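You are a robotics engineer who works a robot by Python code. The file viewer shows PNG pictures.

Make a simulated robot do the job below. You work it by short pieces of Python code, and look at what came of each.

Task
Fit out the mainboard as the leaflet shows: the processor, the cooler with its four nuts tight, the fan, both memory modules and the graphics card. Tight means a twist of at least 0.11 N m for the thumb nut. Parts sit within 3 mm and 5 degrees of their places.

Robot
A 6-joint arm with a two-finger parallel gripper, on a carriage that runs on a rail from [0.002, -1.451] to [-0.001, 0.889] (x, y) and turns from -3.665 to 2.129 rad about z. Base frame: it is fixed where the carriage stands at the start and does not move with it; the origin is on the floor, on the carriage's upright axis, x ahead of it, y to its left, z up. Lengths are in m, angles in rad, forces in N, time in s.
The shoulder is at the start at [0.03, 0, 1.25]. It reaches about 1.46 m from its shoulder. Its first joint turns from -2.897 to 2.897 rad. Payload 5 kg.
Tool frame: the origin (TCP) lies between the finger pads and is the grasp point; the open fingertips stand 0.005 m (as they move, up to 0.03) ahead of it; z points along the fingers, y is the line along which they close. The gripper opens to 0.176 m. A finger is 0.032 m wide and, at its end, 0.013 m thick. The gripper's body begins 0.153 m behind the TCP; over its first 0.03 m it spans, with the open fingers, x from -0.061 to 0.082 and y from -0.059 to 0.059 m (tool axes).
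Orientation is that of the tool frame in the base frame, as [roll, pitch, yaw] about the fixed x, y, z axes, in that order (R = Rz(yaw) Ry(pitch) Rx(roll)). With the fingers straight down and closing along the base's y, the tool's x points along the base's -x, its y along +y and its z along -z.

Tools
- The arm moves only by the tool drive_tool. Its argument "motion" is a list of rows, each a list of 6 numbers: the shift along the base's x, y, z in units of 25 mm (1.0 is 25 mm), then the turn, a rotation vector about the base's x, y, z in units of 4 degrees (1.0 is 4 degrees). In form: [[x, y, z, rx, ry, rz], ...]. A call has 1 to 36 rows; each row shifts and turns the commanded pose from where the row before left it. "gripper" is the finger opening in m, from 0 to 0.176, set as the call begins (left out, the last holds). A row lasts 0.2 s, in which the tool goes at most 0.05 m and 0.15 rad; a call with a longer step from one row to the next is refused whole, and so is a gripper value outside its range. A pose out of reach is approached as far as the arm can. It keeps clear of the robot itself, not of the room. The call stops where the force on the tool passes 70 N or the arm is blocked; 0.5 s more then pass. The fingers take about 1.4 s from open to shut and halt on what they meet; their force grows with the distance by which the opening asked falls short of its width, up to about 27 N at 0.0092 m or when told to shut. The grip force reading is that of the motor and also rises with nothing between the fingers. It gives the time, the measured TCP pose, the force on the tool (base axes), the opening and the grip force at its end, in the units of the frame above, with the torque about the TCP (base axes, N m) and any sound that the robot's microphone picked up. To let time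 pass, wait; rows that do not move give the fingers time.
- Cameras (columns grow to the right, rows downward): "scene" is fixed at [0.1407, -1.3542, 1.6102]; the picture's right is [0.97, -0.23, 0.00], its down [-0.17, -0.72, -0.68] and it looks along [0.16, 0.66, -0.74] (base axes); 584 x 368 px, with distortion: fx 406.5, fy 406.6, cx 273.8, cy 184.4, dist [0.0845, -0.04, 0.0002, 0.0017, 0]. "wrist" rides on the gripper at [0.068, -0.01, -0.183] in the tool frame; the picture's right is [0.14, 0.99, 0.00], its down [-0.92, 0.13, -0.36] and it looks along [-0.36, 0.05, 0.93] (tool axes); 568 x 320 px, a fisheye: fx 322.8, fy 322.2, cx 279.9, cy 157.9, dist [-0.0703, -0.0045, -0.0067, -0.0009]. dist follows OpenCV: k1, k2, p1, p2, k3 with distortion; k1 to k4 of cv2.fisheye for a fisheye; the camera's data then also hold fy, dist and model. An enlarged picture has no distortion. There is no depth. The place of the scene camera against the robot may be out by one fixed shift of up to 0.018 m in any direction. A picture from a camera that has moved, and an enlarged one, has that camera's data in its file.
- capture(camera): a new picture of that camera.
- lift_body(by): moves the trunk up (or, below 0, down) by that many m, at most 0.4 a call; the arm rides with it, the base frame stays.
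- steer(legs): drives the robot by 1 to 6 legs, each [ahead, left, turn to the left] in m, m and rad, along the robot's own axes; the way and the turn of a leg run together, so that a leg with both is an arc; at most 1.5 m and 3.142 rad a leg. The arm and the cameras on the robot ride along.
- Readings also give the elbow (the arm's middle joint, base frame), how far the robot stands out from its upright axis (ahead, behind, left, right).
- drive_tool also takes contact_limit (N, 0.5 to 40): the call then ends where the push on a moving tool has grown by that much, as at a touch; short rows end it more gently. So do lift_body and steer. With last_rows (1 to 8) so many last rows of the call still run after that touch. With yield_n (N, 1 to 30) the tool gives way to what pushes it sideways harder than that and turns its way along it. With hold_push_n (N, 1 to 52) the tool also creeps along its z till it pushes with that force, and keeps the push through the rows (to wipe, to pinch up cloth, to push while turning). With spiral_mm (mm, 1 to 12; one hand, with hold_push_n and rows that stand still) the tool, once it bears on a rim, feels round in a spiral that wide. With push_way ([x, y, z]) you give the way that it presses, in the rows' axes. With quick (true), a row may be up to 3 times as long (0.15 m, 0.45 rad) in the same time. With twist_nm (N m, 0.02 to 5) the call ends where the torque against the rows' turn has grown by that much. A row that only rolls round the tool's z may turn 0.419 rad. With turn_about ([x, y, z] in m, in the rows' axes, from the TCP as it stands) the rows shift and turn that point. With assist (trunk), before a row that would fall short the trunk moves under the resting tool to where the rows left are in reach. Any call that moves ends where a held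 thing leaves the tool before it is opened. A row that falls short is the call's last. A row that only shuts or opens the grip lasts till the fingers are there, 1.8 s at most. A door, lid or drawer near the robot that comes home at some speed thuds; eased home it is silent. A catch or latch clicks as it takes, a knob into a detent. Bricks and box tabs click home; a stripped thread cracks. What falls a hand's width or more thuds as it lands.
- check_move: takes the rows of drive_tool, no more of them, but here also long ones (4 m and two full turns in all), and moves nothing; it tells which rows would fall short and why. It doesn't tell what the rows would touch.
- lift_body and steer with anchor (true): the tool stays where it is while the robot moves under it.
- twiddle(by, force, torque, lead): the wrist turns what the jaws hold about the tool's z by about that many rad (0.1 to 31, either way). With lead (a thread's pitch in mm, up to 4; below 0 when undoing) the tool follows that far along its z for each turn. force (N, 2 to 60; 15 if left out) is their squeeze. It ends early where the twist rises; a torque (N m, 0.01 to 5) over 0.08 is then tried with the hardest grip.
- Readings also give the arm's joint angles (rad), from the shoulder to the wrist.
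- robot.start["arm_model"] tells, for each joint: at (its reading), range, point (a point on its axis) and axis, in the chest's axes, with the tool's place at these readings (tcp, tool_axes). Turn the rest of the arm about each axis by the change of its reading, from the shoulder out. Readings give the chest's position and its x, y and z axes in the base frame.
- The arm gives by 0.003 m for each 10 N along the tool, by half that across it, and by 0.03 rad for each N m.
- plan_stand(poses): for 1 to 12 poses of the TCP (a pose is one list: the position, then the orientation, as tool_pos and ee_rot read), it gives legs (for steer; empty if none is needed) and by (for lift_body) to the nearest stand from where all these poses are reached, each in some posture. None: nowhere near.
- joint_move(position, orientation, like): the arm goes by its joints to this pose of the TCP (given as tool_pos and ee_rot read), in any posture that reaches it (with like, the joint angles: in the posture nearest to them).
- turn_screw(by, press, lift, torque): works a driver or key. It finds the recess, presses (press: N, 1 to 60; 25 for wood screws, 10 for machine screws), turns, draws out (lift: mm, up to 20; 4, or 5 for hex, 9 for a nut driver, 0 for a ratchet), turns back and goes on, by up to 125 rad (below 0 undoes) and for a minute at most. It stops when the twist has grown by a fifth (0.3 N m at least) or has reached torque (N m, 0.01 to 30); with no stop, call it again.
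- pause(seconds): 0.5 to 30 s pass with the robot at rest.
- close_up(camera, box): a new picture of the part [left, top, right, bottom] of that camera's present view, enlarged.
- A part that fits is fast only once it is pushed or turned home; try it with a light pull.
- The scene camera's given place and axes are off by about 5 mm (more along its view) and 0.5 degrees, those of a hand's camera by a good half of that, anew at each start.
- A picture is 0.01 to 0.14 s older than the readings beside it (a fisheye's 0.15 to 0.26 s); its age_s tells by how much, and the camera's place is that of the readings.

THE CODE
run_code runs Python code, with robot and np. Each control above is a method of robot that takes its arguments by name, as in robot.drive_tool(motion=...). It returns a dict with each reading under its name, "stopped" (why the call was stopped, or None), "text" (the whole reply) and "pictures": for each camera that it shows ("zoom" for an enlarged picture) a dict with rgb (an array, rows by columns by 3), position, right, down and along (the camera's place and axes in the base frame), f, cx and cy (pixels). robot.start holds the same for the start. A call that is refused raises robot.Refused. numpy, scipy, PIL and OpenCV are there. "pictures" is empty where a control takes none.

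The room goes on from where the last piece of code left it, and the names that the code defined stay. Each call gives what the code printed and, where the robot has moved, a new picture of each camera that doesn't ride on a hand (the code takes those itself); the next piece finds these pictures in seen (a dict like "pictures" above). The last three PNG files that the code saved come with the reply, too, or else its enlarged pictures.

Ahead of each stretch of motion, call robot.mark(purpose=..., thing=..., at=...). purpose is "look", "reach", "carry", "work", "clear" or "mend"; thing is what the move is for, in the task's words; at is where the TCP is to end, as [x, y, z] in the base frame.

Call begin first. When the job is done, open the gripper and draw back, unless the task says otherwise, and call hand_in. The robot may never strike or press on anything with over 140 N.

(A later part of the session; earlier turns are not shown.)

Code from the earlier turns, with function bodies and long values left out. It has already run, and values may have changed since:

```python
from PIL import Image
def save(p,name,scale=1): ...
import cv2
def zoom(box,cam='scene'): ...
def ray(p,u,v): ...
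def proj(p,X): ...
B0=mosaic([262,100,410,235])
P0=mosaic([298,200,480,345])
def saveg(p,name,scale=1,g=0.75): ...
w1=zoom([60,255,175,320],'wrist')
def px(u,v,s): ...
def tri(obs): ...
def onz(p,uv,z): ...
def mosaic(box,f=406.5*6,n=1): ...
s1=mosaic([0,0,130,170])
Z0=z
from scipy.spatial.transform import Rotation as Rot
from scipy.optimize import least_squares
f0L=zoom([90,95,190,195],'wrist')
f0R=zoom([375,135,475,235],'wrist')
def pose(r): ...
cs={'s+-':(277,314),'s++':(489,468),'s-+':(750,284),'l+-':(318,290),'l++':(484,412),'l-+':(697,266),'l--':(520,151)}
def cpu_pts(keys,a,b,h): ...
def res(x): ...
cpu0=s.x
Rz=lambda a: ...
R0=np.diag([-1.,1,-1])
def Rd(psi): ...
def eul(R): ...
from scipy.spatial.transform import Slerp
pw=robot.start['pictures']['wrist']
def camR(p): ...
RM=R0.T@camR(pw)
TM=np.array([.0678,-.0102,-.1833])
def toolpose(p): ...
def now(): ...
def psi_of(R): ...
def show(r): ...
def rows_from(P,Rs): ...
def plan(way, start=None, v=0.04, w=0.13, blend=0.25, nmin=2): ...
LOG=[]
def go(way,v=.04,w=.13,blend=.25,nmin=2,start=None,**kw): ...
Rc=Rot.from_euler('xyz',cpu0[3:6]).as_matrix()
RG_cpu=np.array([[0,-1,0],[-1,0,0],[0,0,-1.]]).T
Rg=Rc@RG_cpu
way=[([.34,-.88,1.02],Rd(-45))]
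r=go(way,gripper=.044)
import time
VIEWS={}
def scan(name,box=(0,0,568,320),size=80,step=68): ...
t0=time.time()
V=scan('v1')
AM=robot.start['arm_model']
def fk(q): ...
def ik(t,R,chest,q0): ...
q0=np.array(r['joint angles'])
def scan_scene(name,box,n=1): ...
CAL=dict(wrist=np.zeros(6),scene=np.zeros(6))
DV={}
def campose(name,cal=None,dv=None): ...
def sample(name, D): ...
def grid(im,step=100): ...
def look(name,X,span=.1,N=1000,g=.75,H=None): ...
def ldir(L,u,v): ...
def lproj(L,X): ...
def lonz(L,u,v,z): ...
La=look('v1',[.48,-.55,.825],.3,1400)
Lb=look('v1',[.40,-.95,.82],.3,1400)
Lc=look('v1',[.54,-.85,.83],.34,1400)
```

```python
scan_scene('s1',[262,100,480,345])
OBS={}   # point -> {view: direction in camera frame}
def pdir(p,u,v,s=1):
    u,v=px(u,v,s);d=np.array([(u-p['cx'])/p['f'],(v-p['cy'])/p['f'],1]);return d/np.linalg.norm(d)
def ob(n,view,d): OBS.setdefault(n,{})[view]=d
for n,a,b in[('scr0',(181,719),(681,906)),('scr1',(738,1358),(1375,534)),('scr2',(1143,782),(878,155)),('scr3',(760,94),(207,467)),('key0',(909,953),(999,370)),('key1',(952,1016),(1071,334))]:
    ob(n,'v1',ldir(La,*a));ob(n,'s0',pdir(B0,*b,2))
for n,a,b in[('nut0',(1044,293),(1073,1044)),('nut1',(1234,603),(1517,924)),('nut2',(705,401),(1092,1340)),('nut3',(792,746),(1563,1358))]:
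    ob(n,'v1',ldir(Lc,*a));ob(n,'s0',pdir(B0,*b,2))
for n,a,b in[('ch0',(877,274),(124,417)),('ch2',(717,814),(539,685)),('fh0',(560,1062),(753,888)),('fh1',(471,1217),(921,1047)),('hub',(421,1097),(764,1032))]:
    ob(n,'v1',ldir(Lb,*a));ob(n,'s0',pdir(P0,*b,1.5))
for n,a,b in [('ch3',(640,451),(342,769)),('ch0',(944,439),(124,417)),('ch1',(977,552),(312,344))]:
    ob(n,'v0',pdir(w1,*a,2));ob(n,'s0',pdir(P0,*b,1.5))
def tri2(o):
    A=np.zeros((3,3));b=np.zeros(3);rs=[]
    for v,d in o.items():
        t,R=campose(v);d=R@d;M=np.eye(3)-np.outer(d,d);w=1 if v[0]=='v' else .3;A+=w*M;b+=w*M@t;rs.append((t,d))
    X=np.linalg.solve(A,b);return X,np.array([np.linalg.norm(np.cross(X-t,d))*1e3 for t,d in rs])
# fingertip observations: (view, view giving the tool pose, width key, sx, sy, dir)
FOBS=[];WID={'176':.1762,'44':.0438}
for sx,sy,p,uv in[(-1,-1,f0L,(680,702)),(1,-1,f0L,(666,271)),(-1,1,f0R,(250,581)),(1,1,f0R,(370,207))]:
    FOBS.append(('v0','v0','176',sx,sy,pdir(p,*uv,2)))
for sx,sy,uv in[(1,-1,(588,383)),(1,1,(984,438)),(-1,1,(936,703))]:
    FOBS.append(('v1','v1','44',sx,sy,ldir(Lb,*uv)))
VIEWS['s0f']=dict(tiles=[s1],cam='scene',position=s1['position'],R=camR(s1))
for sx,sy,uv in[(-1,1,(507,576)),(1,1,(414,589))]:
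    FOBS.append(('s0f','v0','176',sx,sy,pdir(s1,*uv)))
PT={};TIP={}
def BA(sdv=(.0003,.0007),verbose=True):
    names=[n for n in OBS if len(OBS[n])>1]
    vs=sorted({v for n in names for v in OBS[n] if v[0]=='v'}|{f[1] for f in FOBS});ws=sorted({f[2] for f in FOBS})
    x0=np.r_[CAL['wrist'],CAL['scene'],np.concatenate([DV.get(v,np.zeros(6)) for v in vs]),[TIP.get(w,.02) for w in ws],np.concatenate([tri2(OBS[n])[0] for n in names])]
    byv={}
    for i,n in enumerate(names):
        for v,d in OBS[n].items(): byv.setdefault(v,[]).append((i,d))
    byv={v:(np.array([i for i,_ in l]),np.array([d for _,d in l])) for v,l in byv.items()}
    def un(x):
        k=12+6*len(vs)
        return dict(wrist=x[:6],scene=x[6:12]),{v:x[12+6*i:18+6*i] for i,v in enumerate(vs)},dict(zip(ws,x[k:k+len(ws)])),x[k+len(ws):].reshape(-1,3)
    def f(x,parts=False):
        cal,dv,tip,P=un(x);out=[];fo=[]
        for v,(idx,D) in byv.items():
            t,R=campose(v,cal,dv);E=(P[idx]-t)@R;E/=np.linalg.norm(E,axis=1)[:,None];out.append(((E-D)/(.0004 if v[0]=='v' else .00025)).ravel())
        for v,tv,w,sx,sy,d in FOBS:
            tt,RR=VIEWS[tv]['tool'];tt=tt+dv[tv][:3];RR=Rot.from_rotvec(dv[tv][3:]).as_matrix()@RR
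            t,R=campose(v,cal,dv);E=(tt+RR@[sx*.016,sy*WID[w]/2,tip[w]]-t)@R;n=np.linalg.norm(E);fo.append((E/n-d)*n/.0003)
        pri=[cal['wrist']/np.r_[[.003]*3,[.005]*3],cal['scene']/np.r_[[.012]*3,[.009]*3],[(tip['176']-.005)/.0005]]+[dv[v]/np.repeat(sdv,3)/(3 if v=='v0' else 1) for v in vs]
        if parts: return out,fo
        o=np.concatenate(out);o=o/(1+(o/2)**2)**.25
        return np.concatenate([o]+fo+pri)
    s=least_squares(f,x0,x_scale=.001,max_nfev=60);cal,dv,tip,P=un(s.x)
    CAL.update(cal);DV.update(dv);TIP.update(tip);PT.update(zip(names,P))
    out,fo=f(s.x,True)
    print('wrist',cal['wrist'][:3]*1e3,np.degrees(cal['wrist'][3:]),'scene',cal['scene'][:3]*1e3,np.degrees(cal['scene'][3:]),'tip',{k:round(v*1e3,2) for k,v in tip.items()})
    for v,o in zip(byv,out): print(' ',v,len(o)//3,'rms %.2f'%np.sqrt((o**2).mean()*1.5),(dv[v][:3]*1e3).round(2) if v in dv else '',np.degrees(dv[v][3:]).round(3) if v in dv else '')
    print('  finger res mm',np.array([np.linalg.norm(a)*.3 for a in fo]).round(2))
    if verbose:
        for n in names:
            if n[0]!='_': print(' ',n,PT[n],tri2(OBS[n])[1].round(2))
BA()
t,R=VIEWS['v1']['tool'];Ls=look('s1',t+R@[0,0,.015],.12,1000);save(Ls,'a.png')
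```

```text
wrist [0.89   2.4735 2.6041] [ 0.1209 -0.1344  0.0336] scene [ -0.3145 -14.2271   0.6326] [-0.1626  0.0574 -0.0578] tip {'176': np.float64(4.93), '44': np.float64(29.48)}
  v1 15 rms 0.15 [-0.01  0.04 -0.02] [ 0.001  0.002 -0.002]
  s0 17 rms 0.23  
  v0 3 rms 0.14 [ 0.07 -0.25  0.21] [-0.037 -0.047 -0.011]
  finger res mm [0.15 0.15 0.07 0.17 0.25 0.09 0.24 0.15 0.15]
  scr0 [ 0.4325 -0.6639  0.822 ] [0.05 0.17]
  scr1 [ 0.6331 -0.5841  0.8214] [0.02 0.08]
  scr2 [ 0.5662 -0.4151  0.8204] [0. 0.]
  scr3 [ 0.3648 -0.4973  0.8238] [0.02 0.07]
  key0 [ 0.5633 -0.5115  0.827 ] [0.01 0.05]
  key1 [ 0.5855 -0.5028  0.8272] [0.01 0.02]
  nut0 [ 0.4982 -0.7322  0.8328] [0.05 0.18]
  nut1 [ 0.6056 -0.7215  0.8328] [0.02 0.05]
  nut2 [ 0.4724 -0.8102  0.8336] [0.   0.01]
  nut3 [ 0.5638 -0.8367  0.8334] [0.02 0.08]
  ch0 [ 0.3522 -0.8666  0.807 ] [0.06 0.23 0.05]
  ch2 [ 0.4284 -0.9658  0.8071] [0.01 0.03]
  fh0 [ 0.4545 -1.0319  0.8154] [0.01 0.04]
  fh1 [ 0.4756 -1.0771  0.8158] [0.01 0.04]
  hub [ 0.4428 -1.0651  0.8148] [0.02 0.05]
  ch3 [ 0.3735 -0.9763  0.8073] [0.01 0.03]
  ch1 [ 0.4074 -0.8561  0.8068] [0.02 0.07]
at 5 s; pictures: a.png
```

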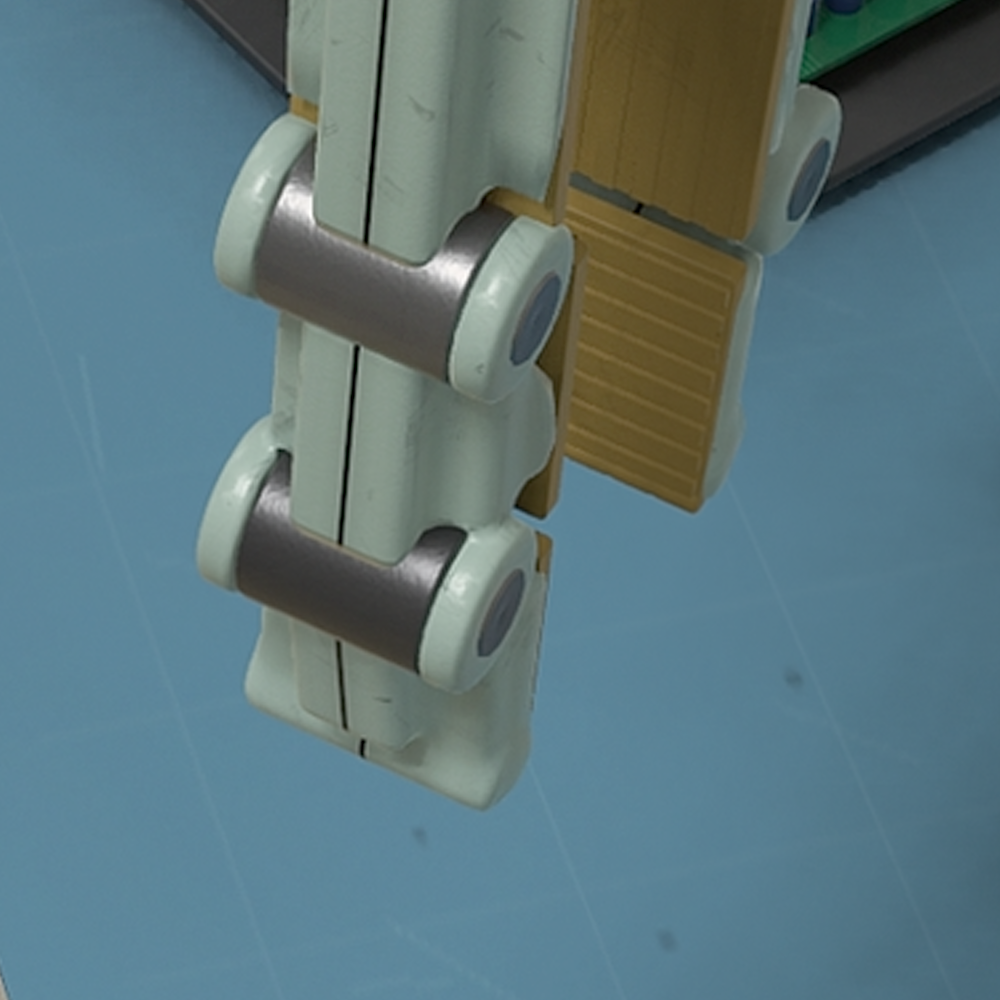

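```python
FOBS.append(('s1','v1','44',-1,1,ldir(Ls,695,514)))
for k,uv in cs.items(): ob('cpu_'+k,'s0',pdir(Z0,*uv,2.5))
for k,uv in {'l--':(547,938),'l-+':(479,1049),'s-+':(481,1070)}.items(): ob('cpu_'+k,'v1',ldir(Lb,*uv))
BA()
def fitobj(keys,model,x0,prefix='',extra=None,obs=None):
    obs=obs or OBS
    def f(x):
        P=model(keys,x);out=[]
        for k,X in zip(keys,P):
            for v,d in obs[prefix+k].items():
                t,R=campose(v);e=(X-t)@R;out.append((e/np.linalg.norm(e)-d)/(.0004 if v[0]=='v' else .00025))
        if extra: out.append(extra(x))
        return np.concatenate(out)
    s=least_squares(f,x0,x_scale=.001);print('rms',np.sqrt((s.fun**2).mean()*1.5));return s.x
cpum=lambda keys,x:cpu_pts(keys,*x[6:9])@Rot.from_euler('xyz',x[3:6]).as_matrix().T+x[:3]
cpu1=fitobj(list(cs),cpum,cpu0,'cpu_');print(cpu1,np.degrees(cpu1[3:6]))
Rc=Rot.from_euler('xyz',cpu1[3:6]).as_matrix();Rg=Rc@RG_cpu
ch=np.array(r['chest position']);print(ch)
tp=cpu1[:3]+Rc[:,2]*.115
q1,_=ik(tp,Rg,ch,[1.12,.87,0,2.04,.04,-.32,.085]);print(q1)
for a in np.linspace(0,1,6):
    t,R=fk(q0+(q1-q0)*a);print(t+ch,t+ch+R[:,2]*.03)
```

```text
wrist [0.5654 2.8213 2.4078] [ 0.2115 -0.0304  0.0518] scene [ -1.4887 -12.7024   0.3552] [-0.213   0.0343 -0.1035] tip {'176': np.float64(4.93), '44': np.float64(29.35)}
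  v1 18 rms 0.24 [-0.02  0.04  0.  ] [ 0.003  0.01  -0.006]
  s0 20 rms 0.35  
  v0 3 rms 0.14 [ 0.21 -0.27 -0.04] [-0.029 -0.093  0.031]
  finger res mm [0.18 0.18 0.1  0.17 0.31 0.07 0.24 0.09 0.14 0.25]
  scr0 [ 0.432  -0.6639  0.8219] [0.02 0.08]
  scr1 [ 0.6324 -0.5843  0.8212] [0.06 0.21]
  scr2 [ 0.5659 -0.4151  0.82  ] [0.02 0.07]
  scr3 [ 0.365  -0.4951  0.8214] [0.05 0.16]
  key0 [ 0.5627 -0.5118  0.8268] [0.01 0.03]
  key1 [ 0.5849 -0.5031  0.827 ] [0.   0.01]
  nut0 [ 0.4975 -0.7323  0.833 ] [0.07 0.23]
  nut1 [ 0.6048 -0.7217  0.8329] [0.02 0.06]
  nut2 [ 0.4717 -0.8103  0.8339] [0.02 0.07]
  nut3 [ 0.5629 -0.8367  0.8335] [0.01 0.02]
  ch0 [ 0.3516 -0.8665  0.8072] [0.1  0.31 0.01]
  ch2 [ 0.4277 -0.9656  0.8074] [0.01 0.04]
  fh0 [ 0.4537 -1.0316  0.8156] [0.   0.01]
  fh1 [ 0.4748 -1.0768  0.816 ] [0.   0.01]
  hub [ 0.442  -1.0648  0.815 ] [0.   0.02]
  ch3 [ 0.3727 -0.9761  0.8077] [0.01 0.04]
  ch1 [ 0.4066 -0.856   0.807 ] [0.04 0.12]
  cpu_s-+ [ 0.4414 -1.0438  0.8235] [0.26 0.08]
  cpu_l-+ [ 0.4367 -1.0405  0.8236] [0.1  0.03]
  cpu_l-- [ 0.429  -1.0165  0.8082] [0.27 0.08]
rms 0.620776417956454
[ 0.4193 -1.0348  0.8126  0.5575  0.054   3.4756  0.0372  0.0298  0.003 ] [ 31.9452   3.0927 199.1381]
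[-0.0003 -0.2019  1.2502]
[ 1.1272  0.8648  0.      2.0308  0.0399 -0.3141  0.0835]
[ 0.3378 -0.8814  1.0223] [ 0.3375 -0.8813  0.9923]
[ 0.3535 -0.9048  0.9888] [ 0.3548 -0.9077  0.959 ]
[ 0.3672 -0.9265  0.9608] [ 0.37   -0.9324  0.9315]
[ 0.3787 -0.9464  0.9384] [ 0.3829 -0.9553  0.91  ]
[ 0.3878 -0.964   0.9215] [ 0.3933 -0.9758  0.8944]
[ 0.3944 -0.9791  0.91  ] [ 0.4009 -0.9936  0.8846]
at 5 s; pictures: none, as the robot has not moved
```

```python
fl=lambda a:[float(x) for x in a]
robot.mark(purpose='reach',thing='processor',at=fl(cpu1[:3]+Rc[:,2]*.03))
r=robot.joint_move(position=fl(tp),orientation=fl(eul(Rg)),like=fl(q1));show(r)
t,R=now();print(t,(t-tp)*1e3,np.degrees(Rot.from_matrix(R@Rg.T).as_rotvec()),r['chest position'])
scan('v2',(60,0,508,290));scan_scene('s2',[320,230,430,345])
La=look('v2',cpu1[:3],.13,1300);save(La,'a.png')
saveg(robot.capture(camera='wrist')['pictures']['wrist'],'b.png',2)
Ls=look('s2',cpu1[:3]+Rc[:,2]*.05,.2,1200);save(Ls,'c.png')
```

```text
{'stopped': None, 'time_s': 7.1, 'tool_pos': [0.3948, -0.9789, 0.9104], 'ee_rot': [3.078, 0.55, 1.873], 'force': [0.2, -0.8, 0.5], 'torque': [0.0, -0.02, 0.01], 'width': 0.0438, 'gripper_force': 0.0, 'joint angles': [1.131, 0.864, 0.0, 2.026, 0.033, -0.302, 0.086]}
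[ 0.3951 -0.9794  0.91  ] [ 0.6465 -0.3665 -0.0411] [0.3726 0.1592 0.0845] [-0.0003, -0.2019, 1.2502]
at 7 s; pictures: scene, a.png, b.png, c.png
```

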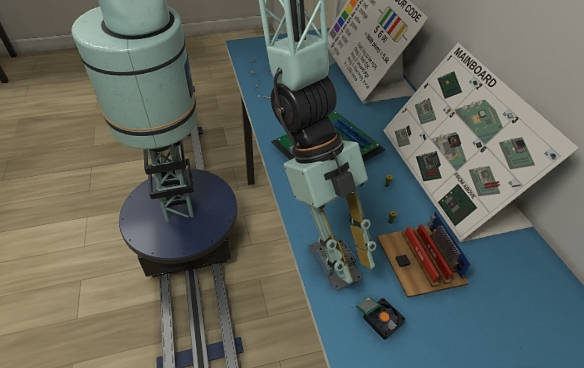

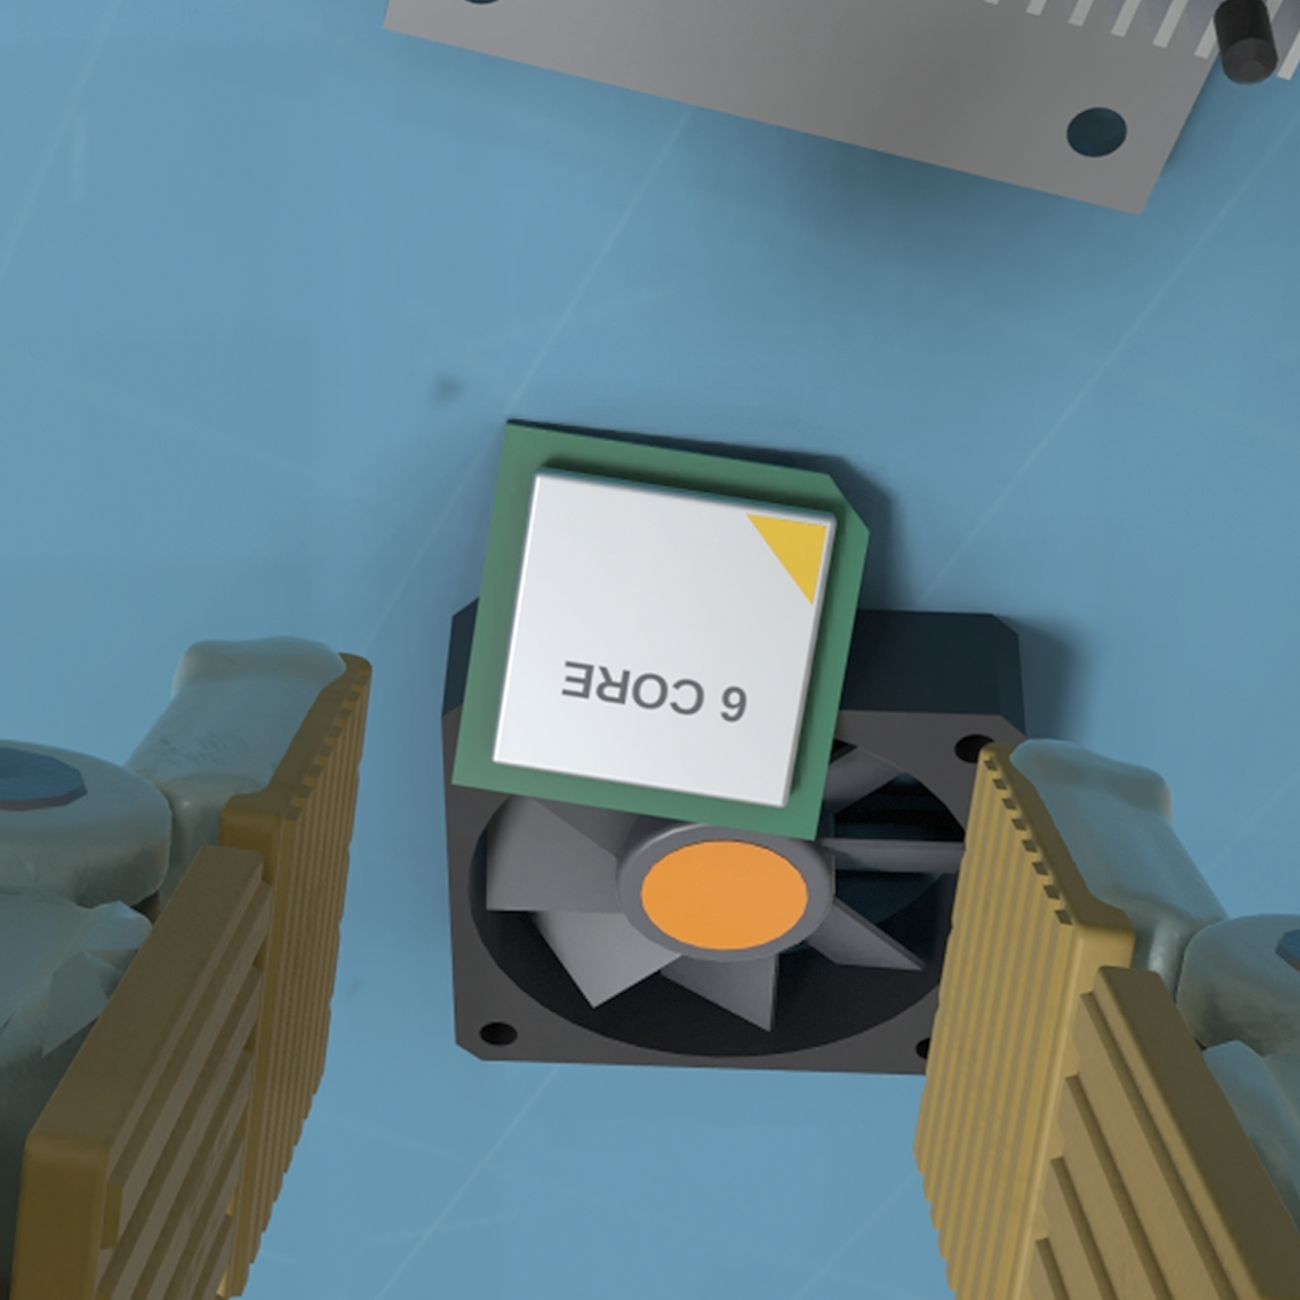

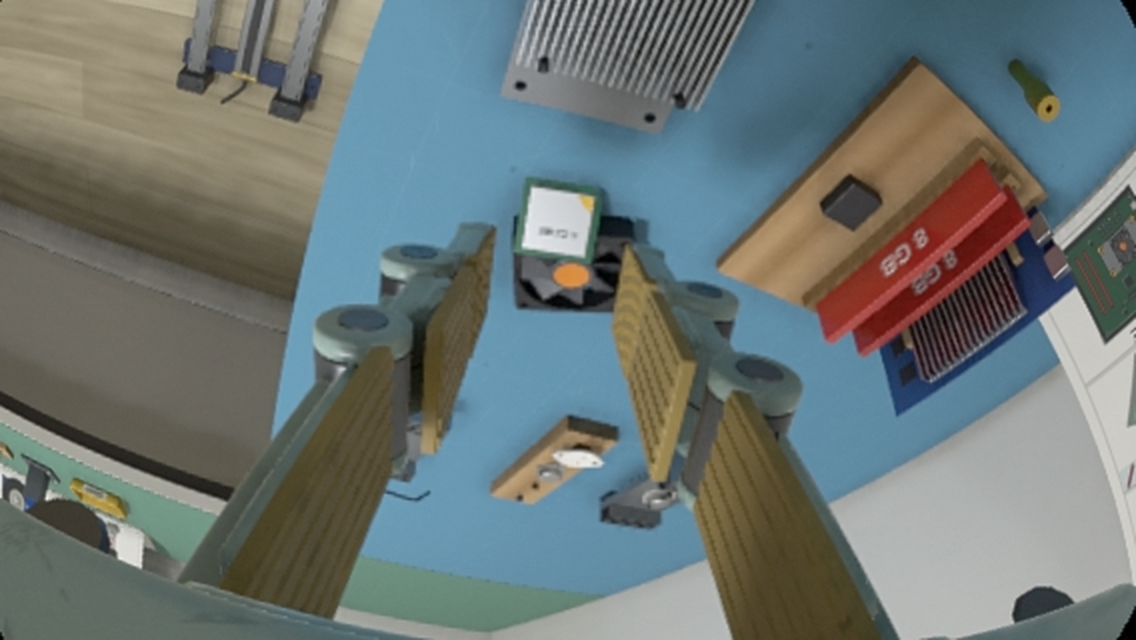

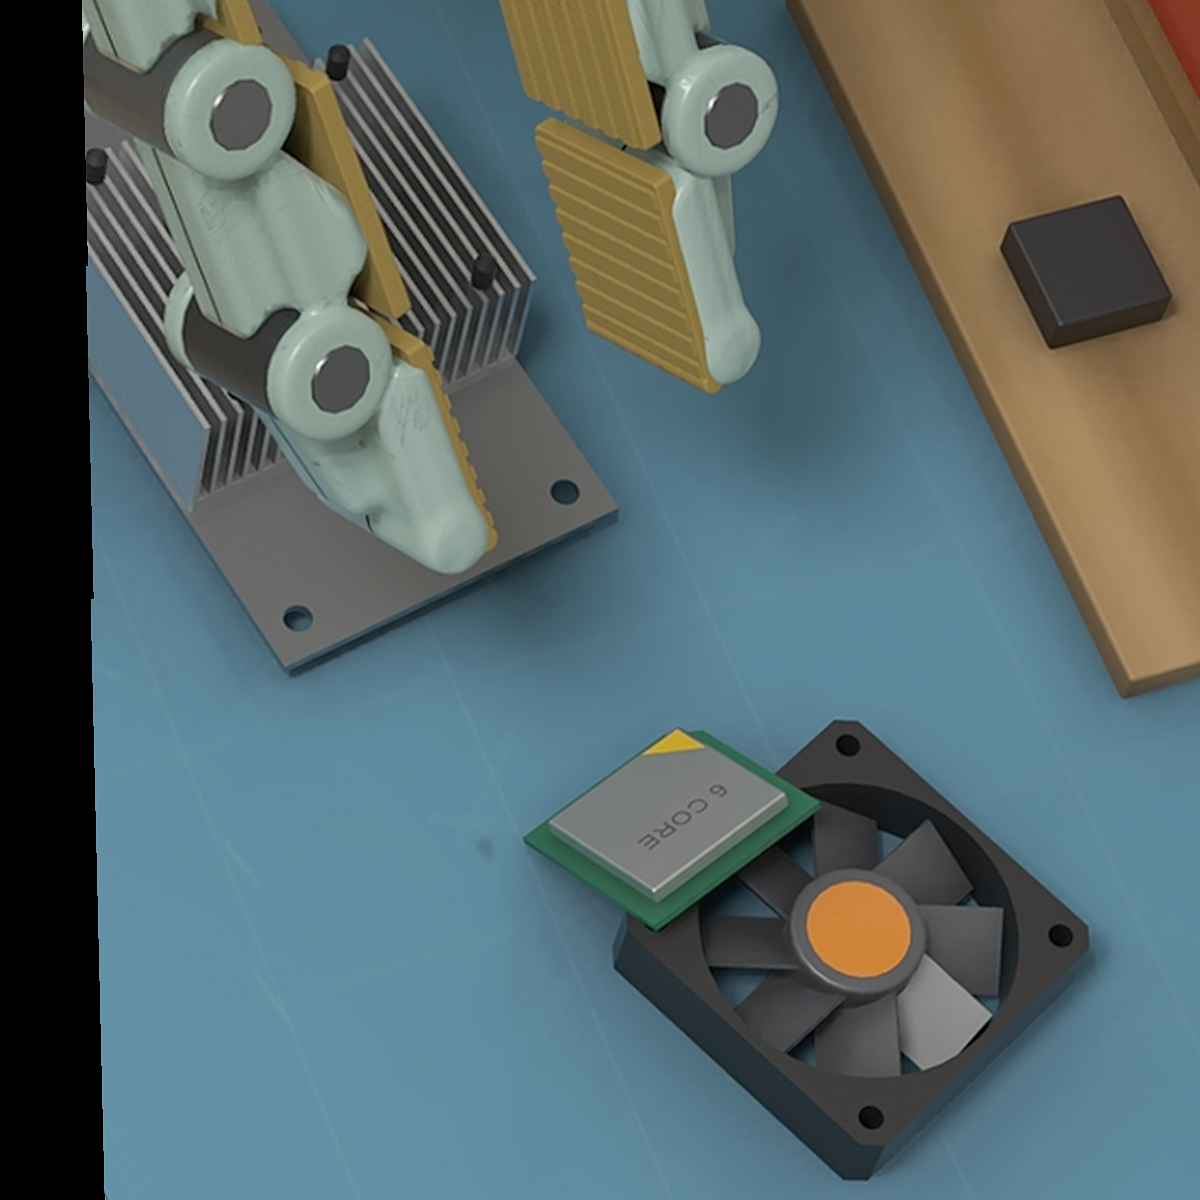

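```python
from scipy.ndimage import map_coordinates,gaussian_filter,gaussian_filter1d
def ortho(name,X,span,N,Rp=np.eye(3),H=None,g=.75):
    t,R=campose(name);H=H or N;s=span/N
    u,v=np.meshgrid((np.arange(N)-N/2)*s,-(np.arange(H)-H/2)*s)
    W=np.array(X)+u[...,None]*Rp[:,0]+v[...,None]*Rp[:,1]
    raw=sample(name,(W-t)@R)
    return dict(name=name,raw=raw,rgb=np.ascontiguousarray((255*(raw/255)**g).astype(np.uint8)),X=np.array(X,float),Rp=Rp,s=s,cx=N/2,cy=H/2,t=t,R=R)
def opt(O,u,v): return O['X']+(u-O['cx'])*O['s']*O['Rp'][:,0]-(v-O['cy'])*O['s']*O['Rp'][:,1]
def odir(O,u,v):
    d=(opt(O,u,v)-O['t'])@O['R'];return d/np.linalg.norm(d)
def circle(name,X,r,Rp=np.eye(3)):
    N=200;O=ortho(name,X,r*5,N,Rp);im=gaussian_filter(O['raw'],(1.5,1.5,0));c=np.array([N/2,N/2.]);rr=40.
    ang=np.linspace(0,2*np.pi,72,endpoint=False)
    for it,wd in enumerate((22,12,6,4)):
        rs=np.arange(rr-wd,rr+wd,.25);U=c[0]+np.cos(ang)[:,None]*rs;V=c[1]+np.sin(ang)[:,None]*rs
        pr=np.stack([map_coordinates(im[...,k],[V,U],order=3,mode='nearest') for k in range(3)],-1)
        gr=np.linalg.norm(np.gradient(pr,axis=1),axis=-1);j=gr.argmax(1);E=np.stack([U[np.arange(72),j],V[np.arange(72),j]],1)
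        s=least_squares(lambda x:np.linalg.norm(E-x[:2],axis=1)-x[2],[*c,rr],loss='cauchy',f_scale=.7);c=s.x[:2];rr=s.x[2]
    q=(abs(s.fun)<1.2).mean()
    cv2.circle(O['rgb'],(int(c[0]*16),int(c[1]*16)),int(abs(rr)*16),(255,0,0),1,cv2.LINE_AA,4)
    return dict(d=odir(O,*c),X=opt(O,*c),r=rr*O['s'],q=q,rgb=O['rgb'])
def montage(ims,labels,name,cols=7):
    h,w=ims[0].shape[:2];n=len(ims);rows=-(-n//cols);M=np.zeros((rows*h,min(n,cols)*w,3),np.uint8)
    for i,(im,l) in enumerate(zip(ims,labels)):
        im=im.copy();cv2.putText(im,l,(3,14),0,.45,(255,255,0),1);M[i//cols*h:i//cols*h+h,i%cols*w:i%cols*w+w]=im
    Image.fromarray(M).save(name)
RAD=dict(ch=.00275,fh=.00215,hu=.009,nu=.008)
def circles(pairs,name='c.png',qmin=.7,store=True):
    ims=[];lab=[];out={}
    for n,v in pairs:
        c=circle(v,PT[n],RAD[n[:2]]);ok=c['q']>=qmin and abs(c['r']/RAD[n[:2]]-1)<.15
        if ok and store: ob(n,v,c['d'])
        ims.append(c['rgb']);lab.append('%s %s r%.2f q%.2f%s'%(n,v,c['r']*1e3,c['q'],'' if ok else ' X'));out[n,v]=c
    montage(ims,lab,name);return out
for k,uv in {'s+-':(507,423),'s++':(452,784),'s-+':(816,840),'l+-':(536,473),'l++':(493,761),'l-+':(786,807),'l--':(835,518)}.items(): ob('cpu_'+k,'v2',ldir(La,*uv))
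for n,uv in {'ch2':(1097,132),'hub':(724,895),'fh2':(498,1033)}.items(): ob(n,'v2',ldir(La,*uv))
ob('fh2','s0',pdir(P0,774,1182,1.5));ob('dot0','v2',ldir(La,448,389));ob('dot0','s2',ldir(Ls,486,848))
FOBS.append(('s2','v2','44',-1,1,ldir(Ls,707,393)));FOBS.append(('s2','v2','44',1,1,ldir(Ls,588,329)))
for sx,sy,uv in[(1,-1,(372,658)),(1,1,(981,745)),(-1,1,(912,1151))]:
    FOBS.append(('v2','v2','44',sx,sy,ldir(La,*uv)))
BA(verbose=False)
circles([(n,'s0') for n in 'ch0 ch1 ch2 ch3 fh0 fh1 fh2 hub nut0 nut1 nut2 nut3'.split()]+[(n,'v1') for n in 'ch0 ch2 fh0 fh1 hub nut0 nut1 nut2 nut3'.split()]+[(n,'v2') for n in 'ch2 ch3 fh2 hub nut3'.split()])
BA()
cpu2=fitobj(list(cs),cpum,cpu1,'cpu_');print(cpu2,np.degrees(cpu2[3:6]))
```

```text
wrist [0.6641 1.3825 2.5591] [-0.1514 -0.0684 -0.0013] scene [ -5.0956 -16.4216  -0.6616] [-0.0134 -0.2272 -0.1454] tip {'176': np.float64(4.96), '44': np.float64(29.43)}
  v1 18 rms 0.45 [ 0.17  0.11 -0.22] [ 0.027  0.011 -0.047]
  s0 25 rms 0.51  
  v0 3 rms 0.25 [-0.65 -0.89  0.08] [-0.068 -0.17   0.049]
  v2 11 rms 0.51 [-0.1  -0.    0.21] [-0.017  0.01   0.026]
  s2 1 rms 0.87  
  finger res mm [0.04 0.2  0.13 0.23 0.31 0.05 0.21 0.08 0.23 0.42 0.1  0.25 0.22 0.23 0.35]
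wrist [0.6196 1.2608 2.4178] [-0.1757 -0.0454 -0.0125] scene [ -4.9487 -17.0377  -1.4235] [ 0.0456 -0.2334 -0.1324] tip {'176': np.float64(4.9), '44': np.float64(29.46)}
  v1 18 rms 0.42 [ 0.21  0.08 -0.25] [ 0.029  0.01  -0.053]
  s0 25 rms 0.63  
  v0 3 rms 0.12 [-0.61 -0.94  0.06] [-0.089 -0.175  0.075]
  v2 12 rms 0.44 [-0.14  0.04  0.24] [-0.018  0.012  0.029]
  s2 1 rms 0.66  
  finger res mm [0.03 0.23 0.12 0.21 0.32 0.05 0.21 0.07 0.24 0.44 0.09 0.3  0.24 0.23 0.33]
  scr0 [ 0.4336 -0.6623  0.8219] [0.05 0.17]
  scr1 [ 0.6351 -0.5821  0.8221] [0.05 0.17]
  scr2 [ 0.5689 -0.411   0.8204] [0.04 0.15]
  scr3 [ 0.3662 -0.4934  0.8224] [0.1  0.32]
  key0 [ 0.5653 -0.5089  0.8274] [0.01 0.02]
  key1 [ 0.5876 -0.5002  0.8277] [0.01 0.04]
  nut0 [ 0.4992 -0.7311  0.8331] [0.03 0.1 ]
  nut1 [ 0.607  -0.7201  0.8332] [0.02 0.07]
  nut2 [ 0.4735 -0.8092  0.8332] [0.02 0.07]
  nut3 [ 0.5649 -0.8358  0.8333] [0.03 0.1 ]
  ch0 [ 0.3531 -0.8655  0.8057] [0.07 0.2  0.03]
  ch2 [ 0.4292 -0.9651  0.8062] [0.09 0.28 0.16]
  fh0 [ 0.4553 -1.0313  0.814 ] [0.02 0.08]
  fh1 [ 0.4766 -1.0766  0.8139] [0.01 0.02]
  hub [ 0.4432 -1.0645  0.8133] [0.15 0.07 0.14]
  ch3 [ 0.3747 -0.9755  0.8054] [0.01 0.56 0.17]
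  ch1 [ 0.4081 -0.8548  0.8056] [0.02 0.08]
  cpu_s+- [ 0.3989 -1.025   0.799 ] [0.22 0.07]
  cpu_s++ [ 0.4077 -1.0557  0.8189] [0.31 0.09]
  cpu_s-+ [ 0.443  -1.0436  0.8217] [0.16 0.12 0.07]
  cpu_l+- [ 0.4026 -1.0256  0.8041] [0.05 0.02]
  cpu_l++ [ 0.4097 -1.0499  0.8197] [0.04 0.01]
  cpu_l-+ [ 0.438  -1.0403  0.8219] [0.17 0.14 0.18]
  cpu_l-- [ 0.4307 -1.016   0.8061] [0.35 0.18 0.13]
  fh2 [ 0.4311 -1.0977  0.8135] [0.05 0.18]
  dot0 [ 0.3922 -1.0244  0.7981] [0.06 0.2 ]
rms 0.7317766241189542
[ 0.4209 -1.0344  0.8104  0.5584  0.074   3.4712  0.0375  0.0299  0.003 ] [ 31.9918   4.2402 198.8835]
at 7 s; pictures: c.png
```

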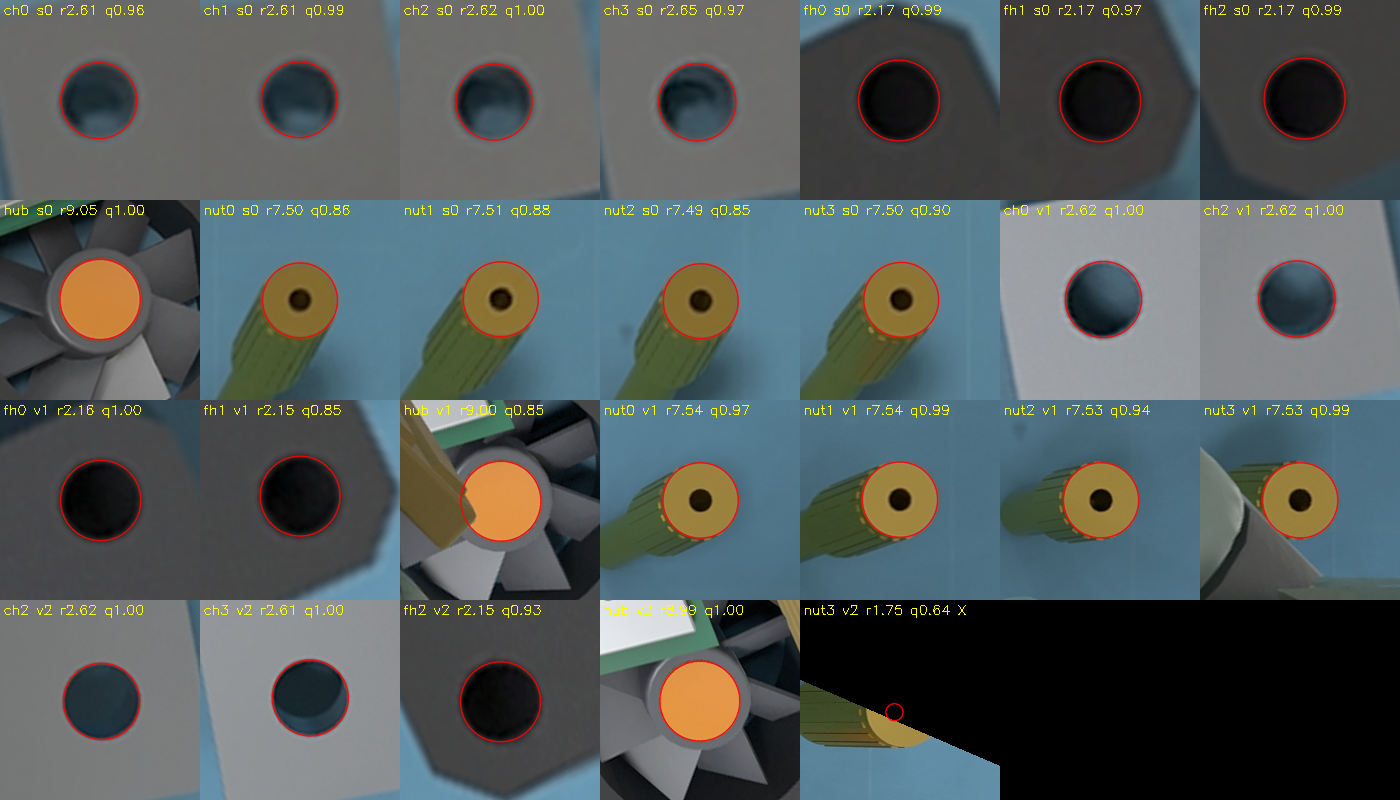

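```python
RAD.update(ch=.0026,nu=.0075)
o=circles([(n,v) for n in 'ch2 ch3 fh0 fh1 fh2 hub'.split() for v in('s0','s1','s2')],store=False)
for n in 'ch2 ch3 fh0 fh1 fh2 hub'.split(): print(n,[((o[n,v]['X']-o[n,'s0']['X'])*1e3).round(2) for v in('s1','s2')])
BA(sdv=(.003,.007))
Rc=Rot.from_euler('xyz',cpu2[3:6]).as_matrix()
cpu2=fitobj(list(cs),cpum,cpu1,'cpu_');print(cpu2,np.degrees(cpu2[3:6]))
def poly(L,P,col=(255,0,0),closed=True):
    uv=lproj(L,P);cv2.polylines(L['rgb'],[(uv*16).round().astype(np.int32)],closed,col,1,cv2.LINE_AA,4)
ims=[]
for v in('s0','s2','v1','v2'):
    Lx=look(v,cpu2[:3],.06,700)
    for pre in 'sl': poly(Lx,cpum([pre+k for k in('--','+-','++','-+')],cpu2))
    ims.append(Lx['rgb'])
montage(ims,['s0','s2','v1','v2'],'a.png',2)
```

```text
ch2 [array([0.05, 0.  , 0.  ]), array([ 0.03, -0.04,  0.  ])]
ch3 [array([0.  , 0.01, 0.  ]), array([0.01, 0.  , 0.  ])]
fh0 [array([-0.03,  0.  ,  0.  ]), array([0.06, 0.02, 0.  ])]
fh1 [array([0.01, 0.  , 0.  ]), array([0.07, 0.06, 0.  ])]
fh2 [array([ 0.03, -0.04,  0.  ]), array([0.09, 0.03, 0.  ])]
hub [array([ 0.04, -0.  ,  0.  ]), array([0.1 , 0.04, 0.  ])]
wrist [0.568  1.6764 2.5317] [-0.0601 -0.0441 -0.053 ] scene [ -2.9645 -13.9446  -5.0654] [ 0.0395 -0.1772 -0.1349] tip {'176': np.float64(4.91), '44': np.float64(29.59)}
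  v1 18 rms 0.38 [ 0.65  0.3  -0.72] [ 0.01   0.064 -0.172]
  s0 25 rms 0.35  
  v0 3 rms 0.05 [ 1.1   0.01 -2.11] [-0.107 -0.315 -0.131]
  v2 12 rms 0.27 [-0.58  0.57  1.27] [-0.192  0.163  0.258]
  s2 1 rms 0.05  
  finger res mm [0.17 0.12 0.04 0.14 0.26 0.07 0.26 0.13 0.12 0.13 0.24 0.27 0.19 0.24 0.33]
  scr0 [ 0.4332 -0.6633  0.8224] [0.01 0.04]
  scr1 [ 0.6329 -0.5846  0.8233] [0.07 0.22]
  scr2 [ 0.5665 -0.4161  0.8227] [0.01 0.03]
  scr3 [ 0.3666 -0.494   0.8216] [0.06 0.19]
  key0 [ 0.5634 -0.5122  0.8289] [0.   0.01]
  key1 [ 0.5855 -0.5036  0.8293] [0. 0.]
  nut0 [ 0.4983 -0.7319  0.8337] [0.07 0.22]
  nut1 [ 0.6053 -0.7213  0.8341] [0.01 0.02]
  nut2 [ 0.4728 -0.8096  0.8339] [0.05 0.15]
  nut3 [ 0.5634 -0.8362  0.8342] [0.01 0.03]
  ch0 [ 0.3529 -0.8656  0.8067] [0.04 0.1  0.02]
  ch2 [ 0.4284 -0.9647  0.8073] [0.05 0.09 0.03]
  fh0 [ 0.4543 -1.0305  0.8153] [0.01 0.02]
  fh1 [ 0.4754 -1.0756  0.8153] [0.01 0.04]
  hub [ 0.4423 -1.0636  0.8149] [0.02 0.05 0.01]
  ch3 [ 0.3738 -0.9751  0.807 ] [0.02 0.18 0.05]
  ch1 [ 0.4076 -0.8551  0.8069] [0. 0.]
  cpu_s+- [ 0.3981 -1.0245  0.8008] [0.05 0.02]
  cpu_s++ [ 0.407  -1.055   0.8207] [0.27 0.08]
  cpu_s-+ [ 0.4422 -1.0428  0.8232] [0.14 0.2  0.16]
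  cpu_l+- [ 0.4018 -1.025   0.8058] [0.08 0.03]
  cpu_l++ [ 0.409  -1.0491  0.8214] [0.01 0.  ]
  cpu_l-+ [ 0.4372 -1.0395  0.8234] [0.18 0.1  0.12]
  cpu_l-- [ 0.4298 -1.0154  0.8076] [0.26 0.16 0.11]
  fh2 [ 0.4303 -1.0967  0.8153] [0.01 0.03]
  dot0 [ 0.3914 -1.0238  0.7999] [0.   0.02]
rms 0.6598240781751913
[ 0.4201 -1.0337  0.812   0.5602  0.0662  3.4724  0.0373  0.0298  0.003 ] [ 32.0945   3.7945 198.9526]
at 7 s; pictures: c.png, a.png
```

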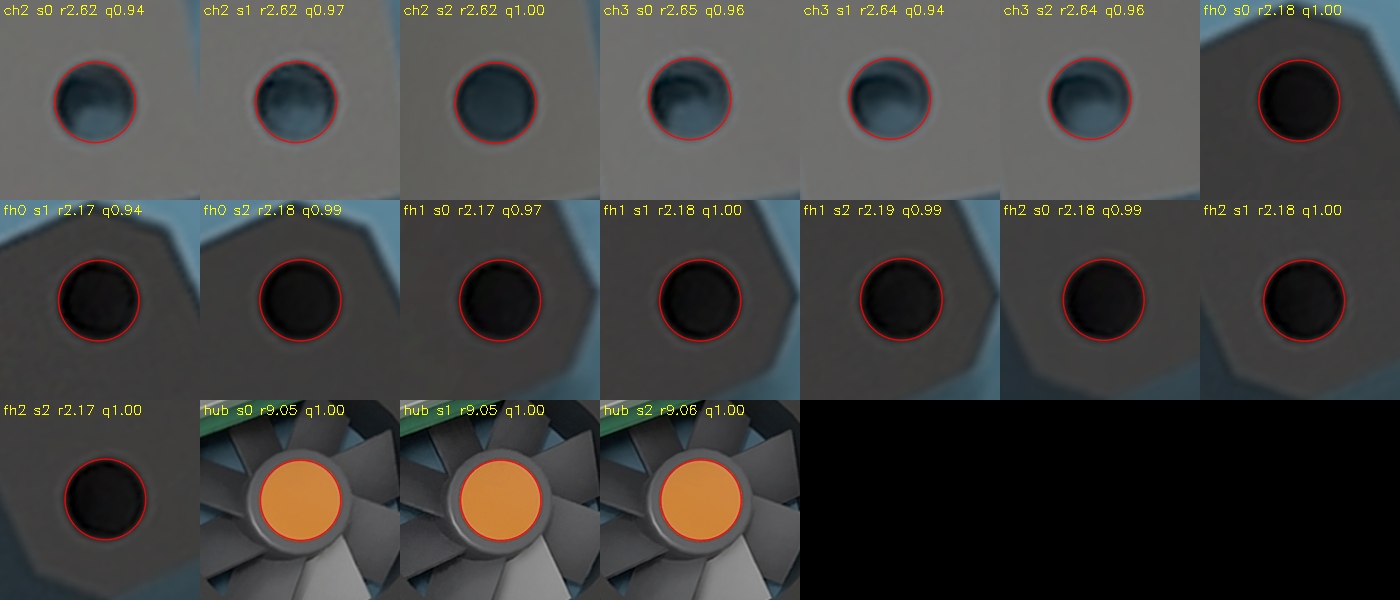

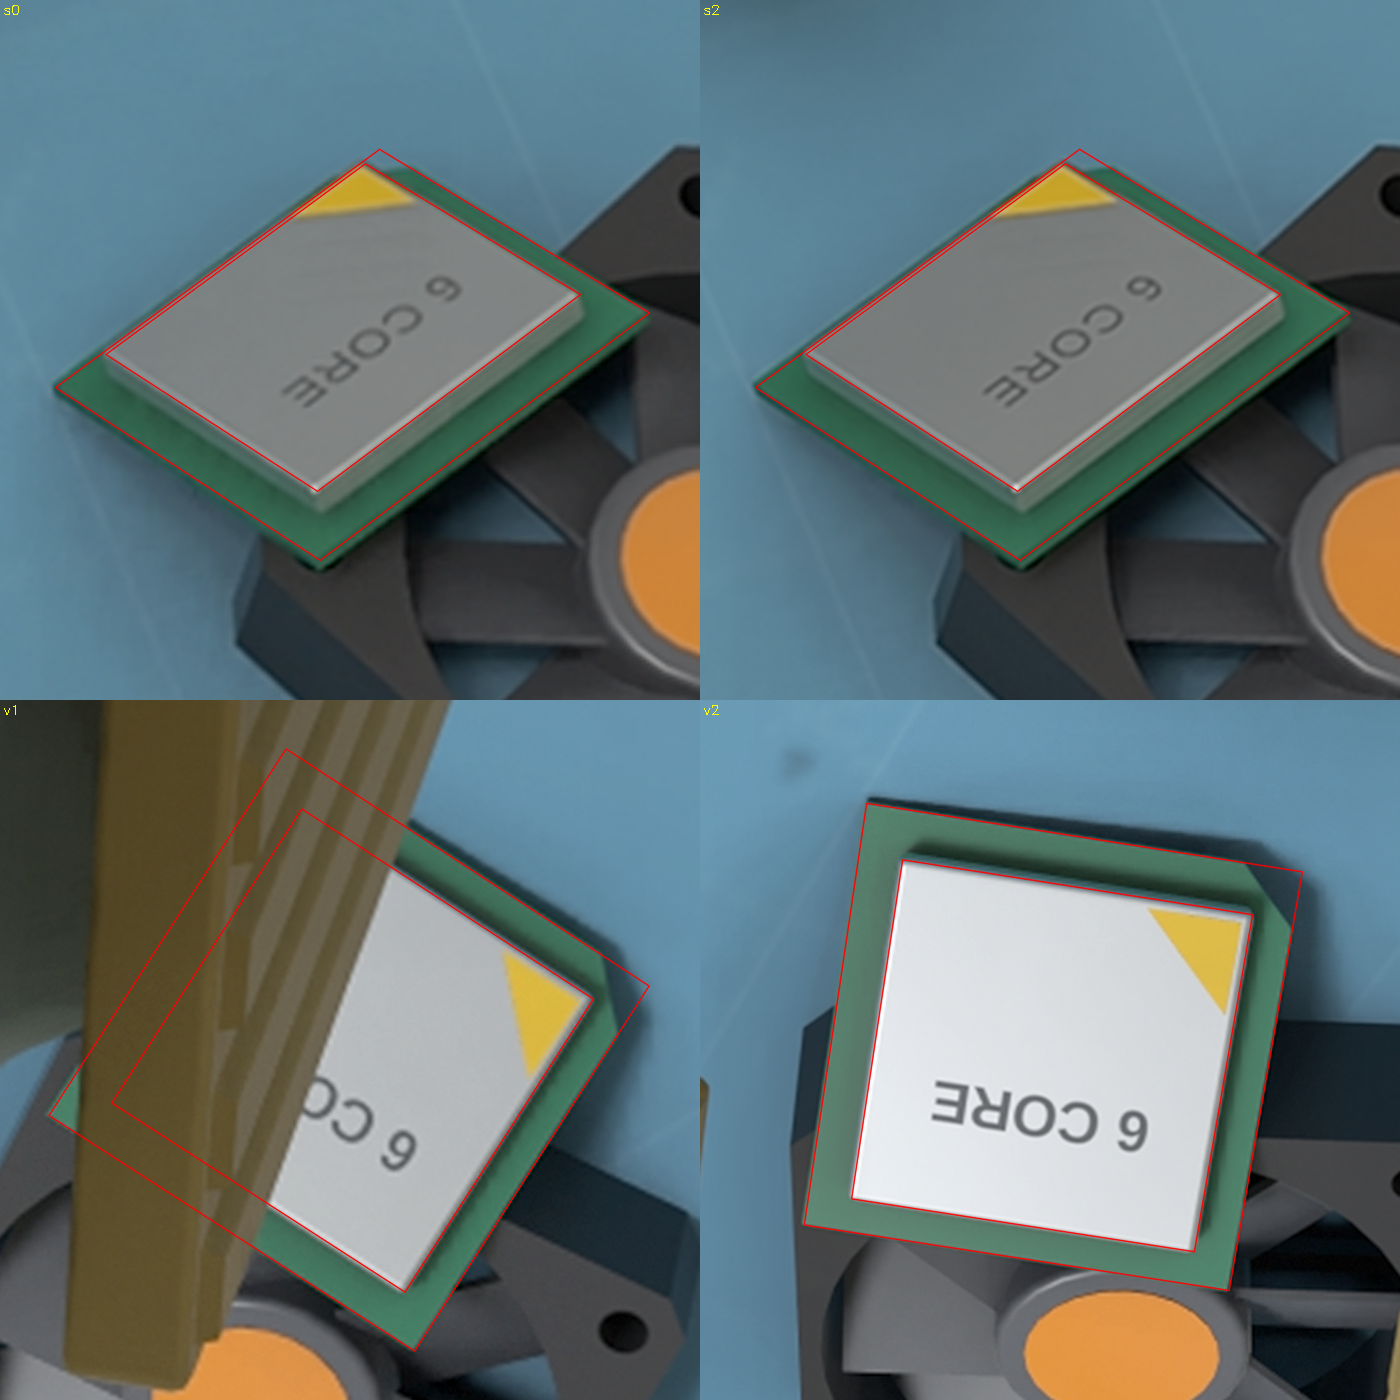

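```python
SDV=(.001,.003)
BA(sdv=SDV,verbose=False)
cpu2=fitobj(list(cs),cpum,cpu2,'cpu_');print(cpu2,np.degrees(cpu2[3:6]))
def rd(view,t,R):
    d=DV[view];return np.array(t)-d[:3],Rot.from_rotvec(-d[3:]).as_matrix()@R
def true(view,t=None,R=None):
    if t is None: t,R=VIEWS[view]['tool']
    d=DV[view];return np.array(t)+d[:3],Rot.from_rotvec(d[3:]).as_matrix()@R
Rc=Rot.from_euler('xyz',cpu2[3:6]).as_matrix();Rg=Rc@RG_cpu
r=go([rd('v2',cpu2[:3]+Rc[:,2]*.040,Rg)],v=.02,gripper=.036)
scan('v3',(170,40,400,250));scan_scene('s3',[330,270,420,345])
DV['v3']=DV['v2'].copy()
La=look('v3',cpu2[:3],.09,1300);save(La,'a.png')
Ls=look('s3',cpu2[:3]+Rc[:,2]*.005,.1,1200);save(Ls,'b.png')
```

```text
wrist [0.5199 1.2843 2.455 ] [-0.1514 -0.0238 -0.0806] scene [ -4.283  -16.5971  -5.0057] [ 0.1505 -0.26   -0.113 ] tip {'176': np.float64(4.89), '44': np.float64(29.61)}
  v1 18 rms 0.37 [ 0.42 -0.09 -0.57] [ 0.07   0.021 -0.161]
  s0 25 rms 0.39  
  v0 3 rms 0.10 [ 0.16 -1.09 -1.32] [-0.061 -0.323 -0.051]
  v2 12 rms 0.28 [-0.41  0.33  0.75] [-0.09   0.086  0.161]
  s2 1 rms 0.20  
  finger res mm [0.14 0.15 0.01 0.11 0.28 0.06 0.26 0.13 0.15 0.18 0.15 0.28 0.23 0.23 0.32]
rms 0.6643426933013044
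[ 0.4205 -1.0339  0.8112  0.5582  0.0697  3.4724  0.0374  0.0298  0.003 ] [ 31.9837   3.9946 198.9552]
{'stopped': None, 'time_s': 8.8, 'tool_pos': [0.4119, -1.0148, 0.8444], 'ee_rot': [3.059, 0.561, 1.854], 'force': [0.2, 0.9, -0.5], 'torque': [-0.03, 0.03, -0.01], 'width': 0.0358, 'gripper_force': 0.1, 'joint angles': [1.134, 0.984, 0.0, 1.923, 0.002, -0.333, 0.129]}
  > joints allow a turn about the tool's z of: [2.793, -3.142]
  at [ 0.412  -1.0155  0.8432] [  4.8076 -32.1463 -73.9722] err mm [ 0.1782 -0.5493 -1.032 ] deg [-0.3058 -0.065  -0.2226]
at 9 s; pictures: scene, a.png, b.png
```

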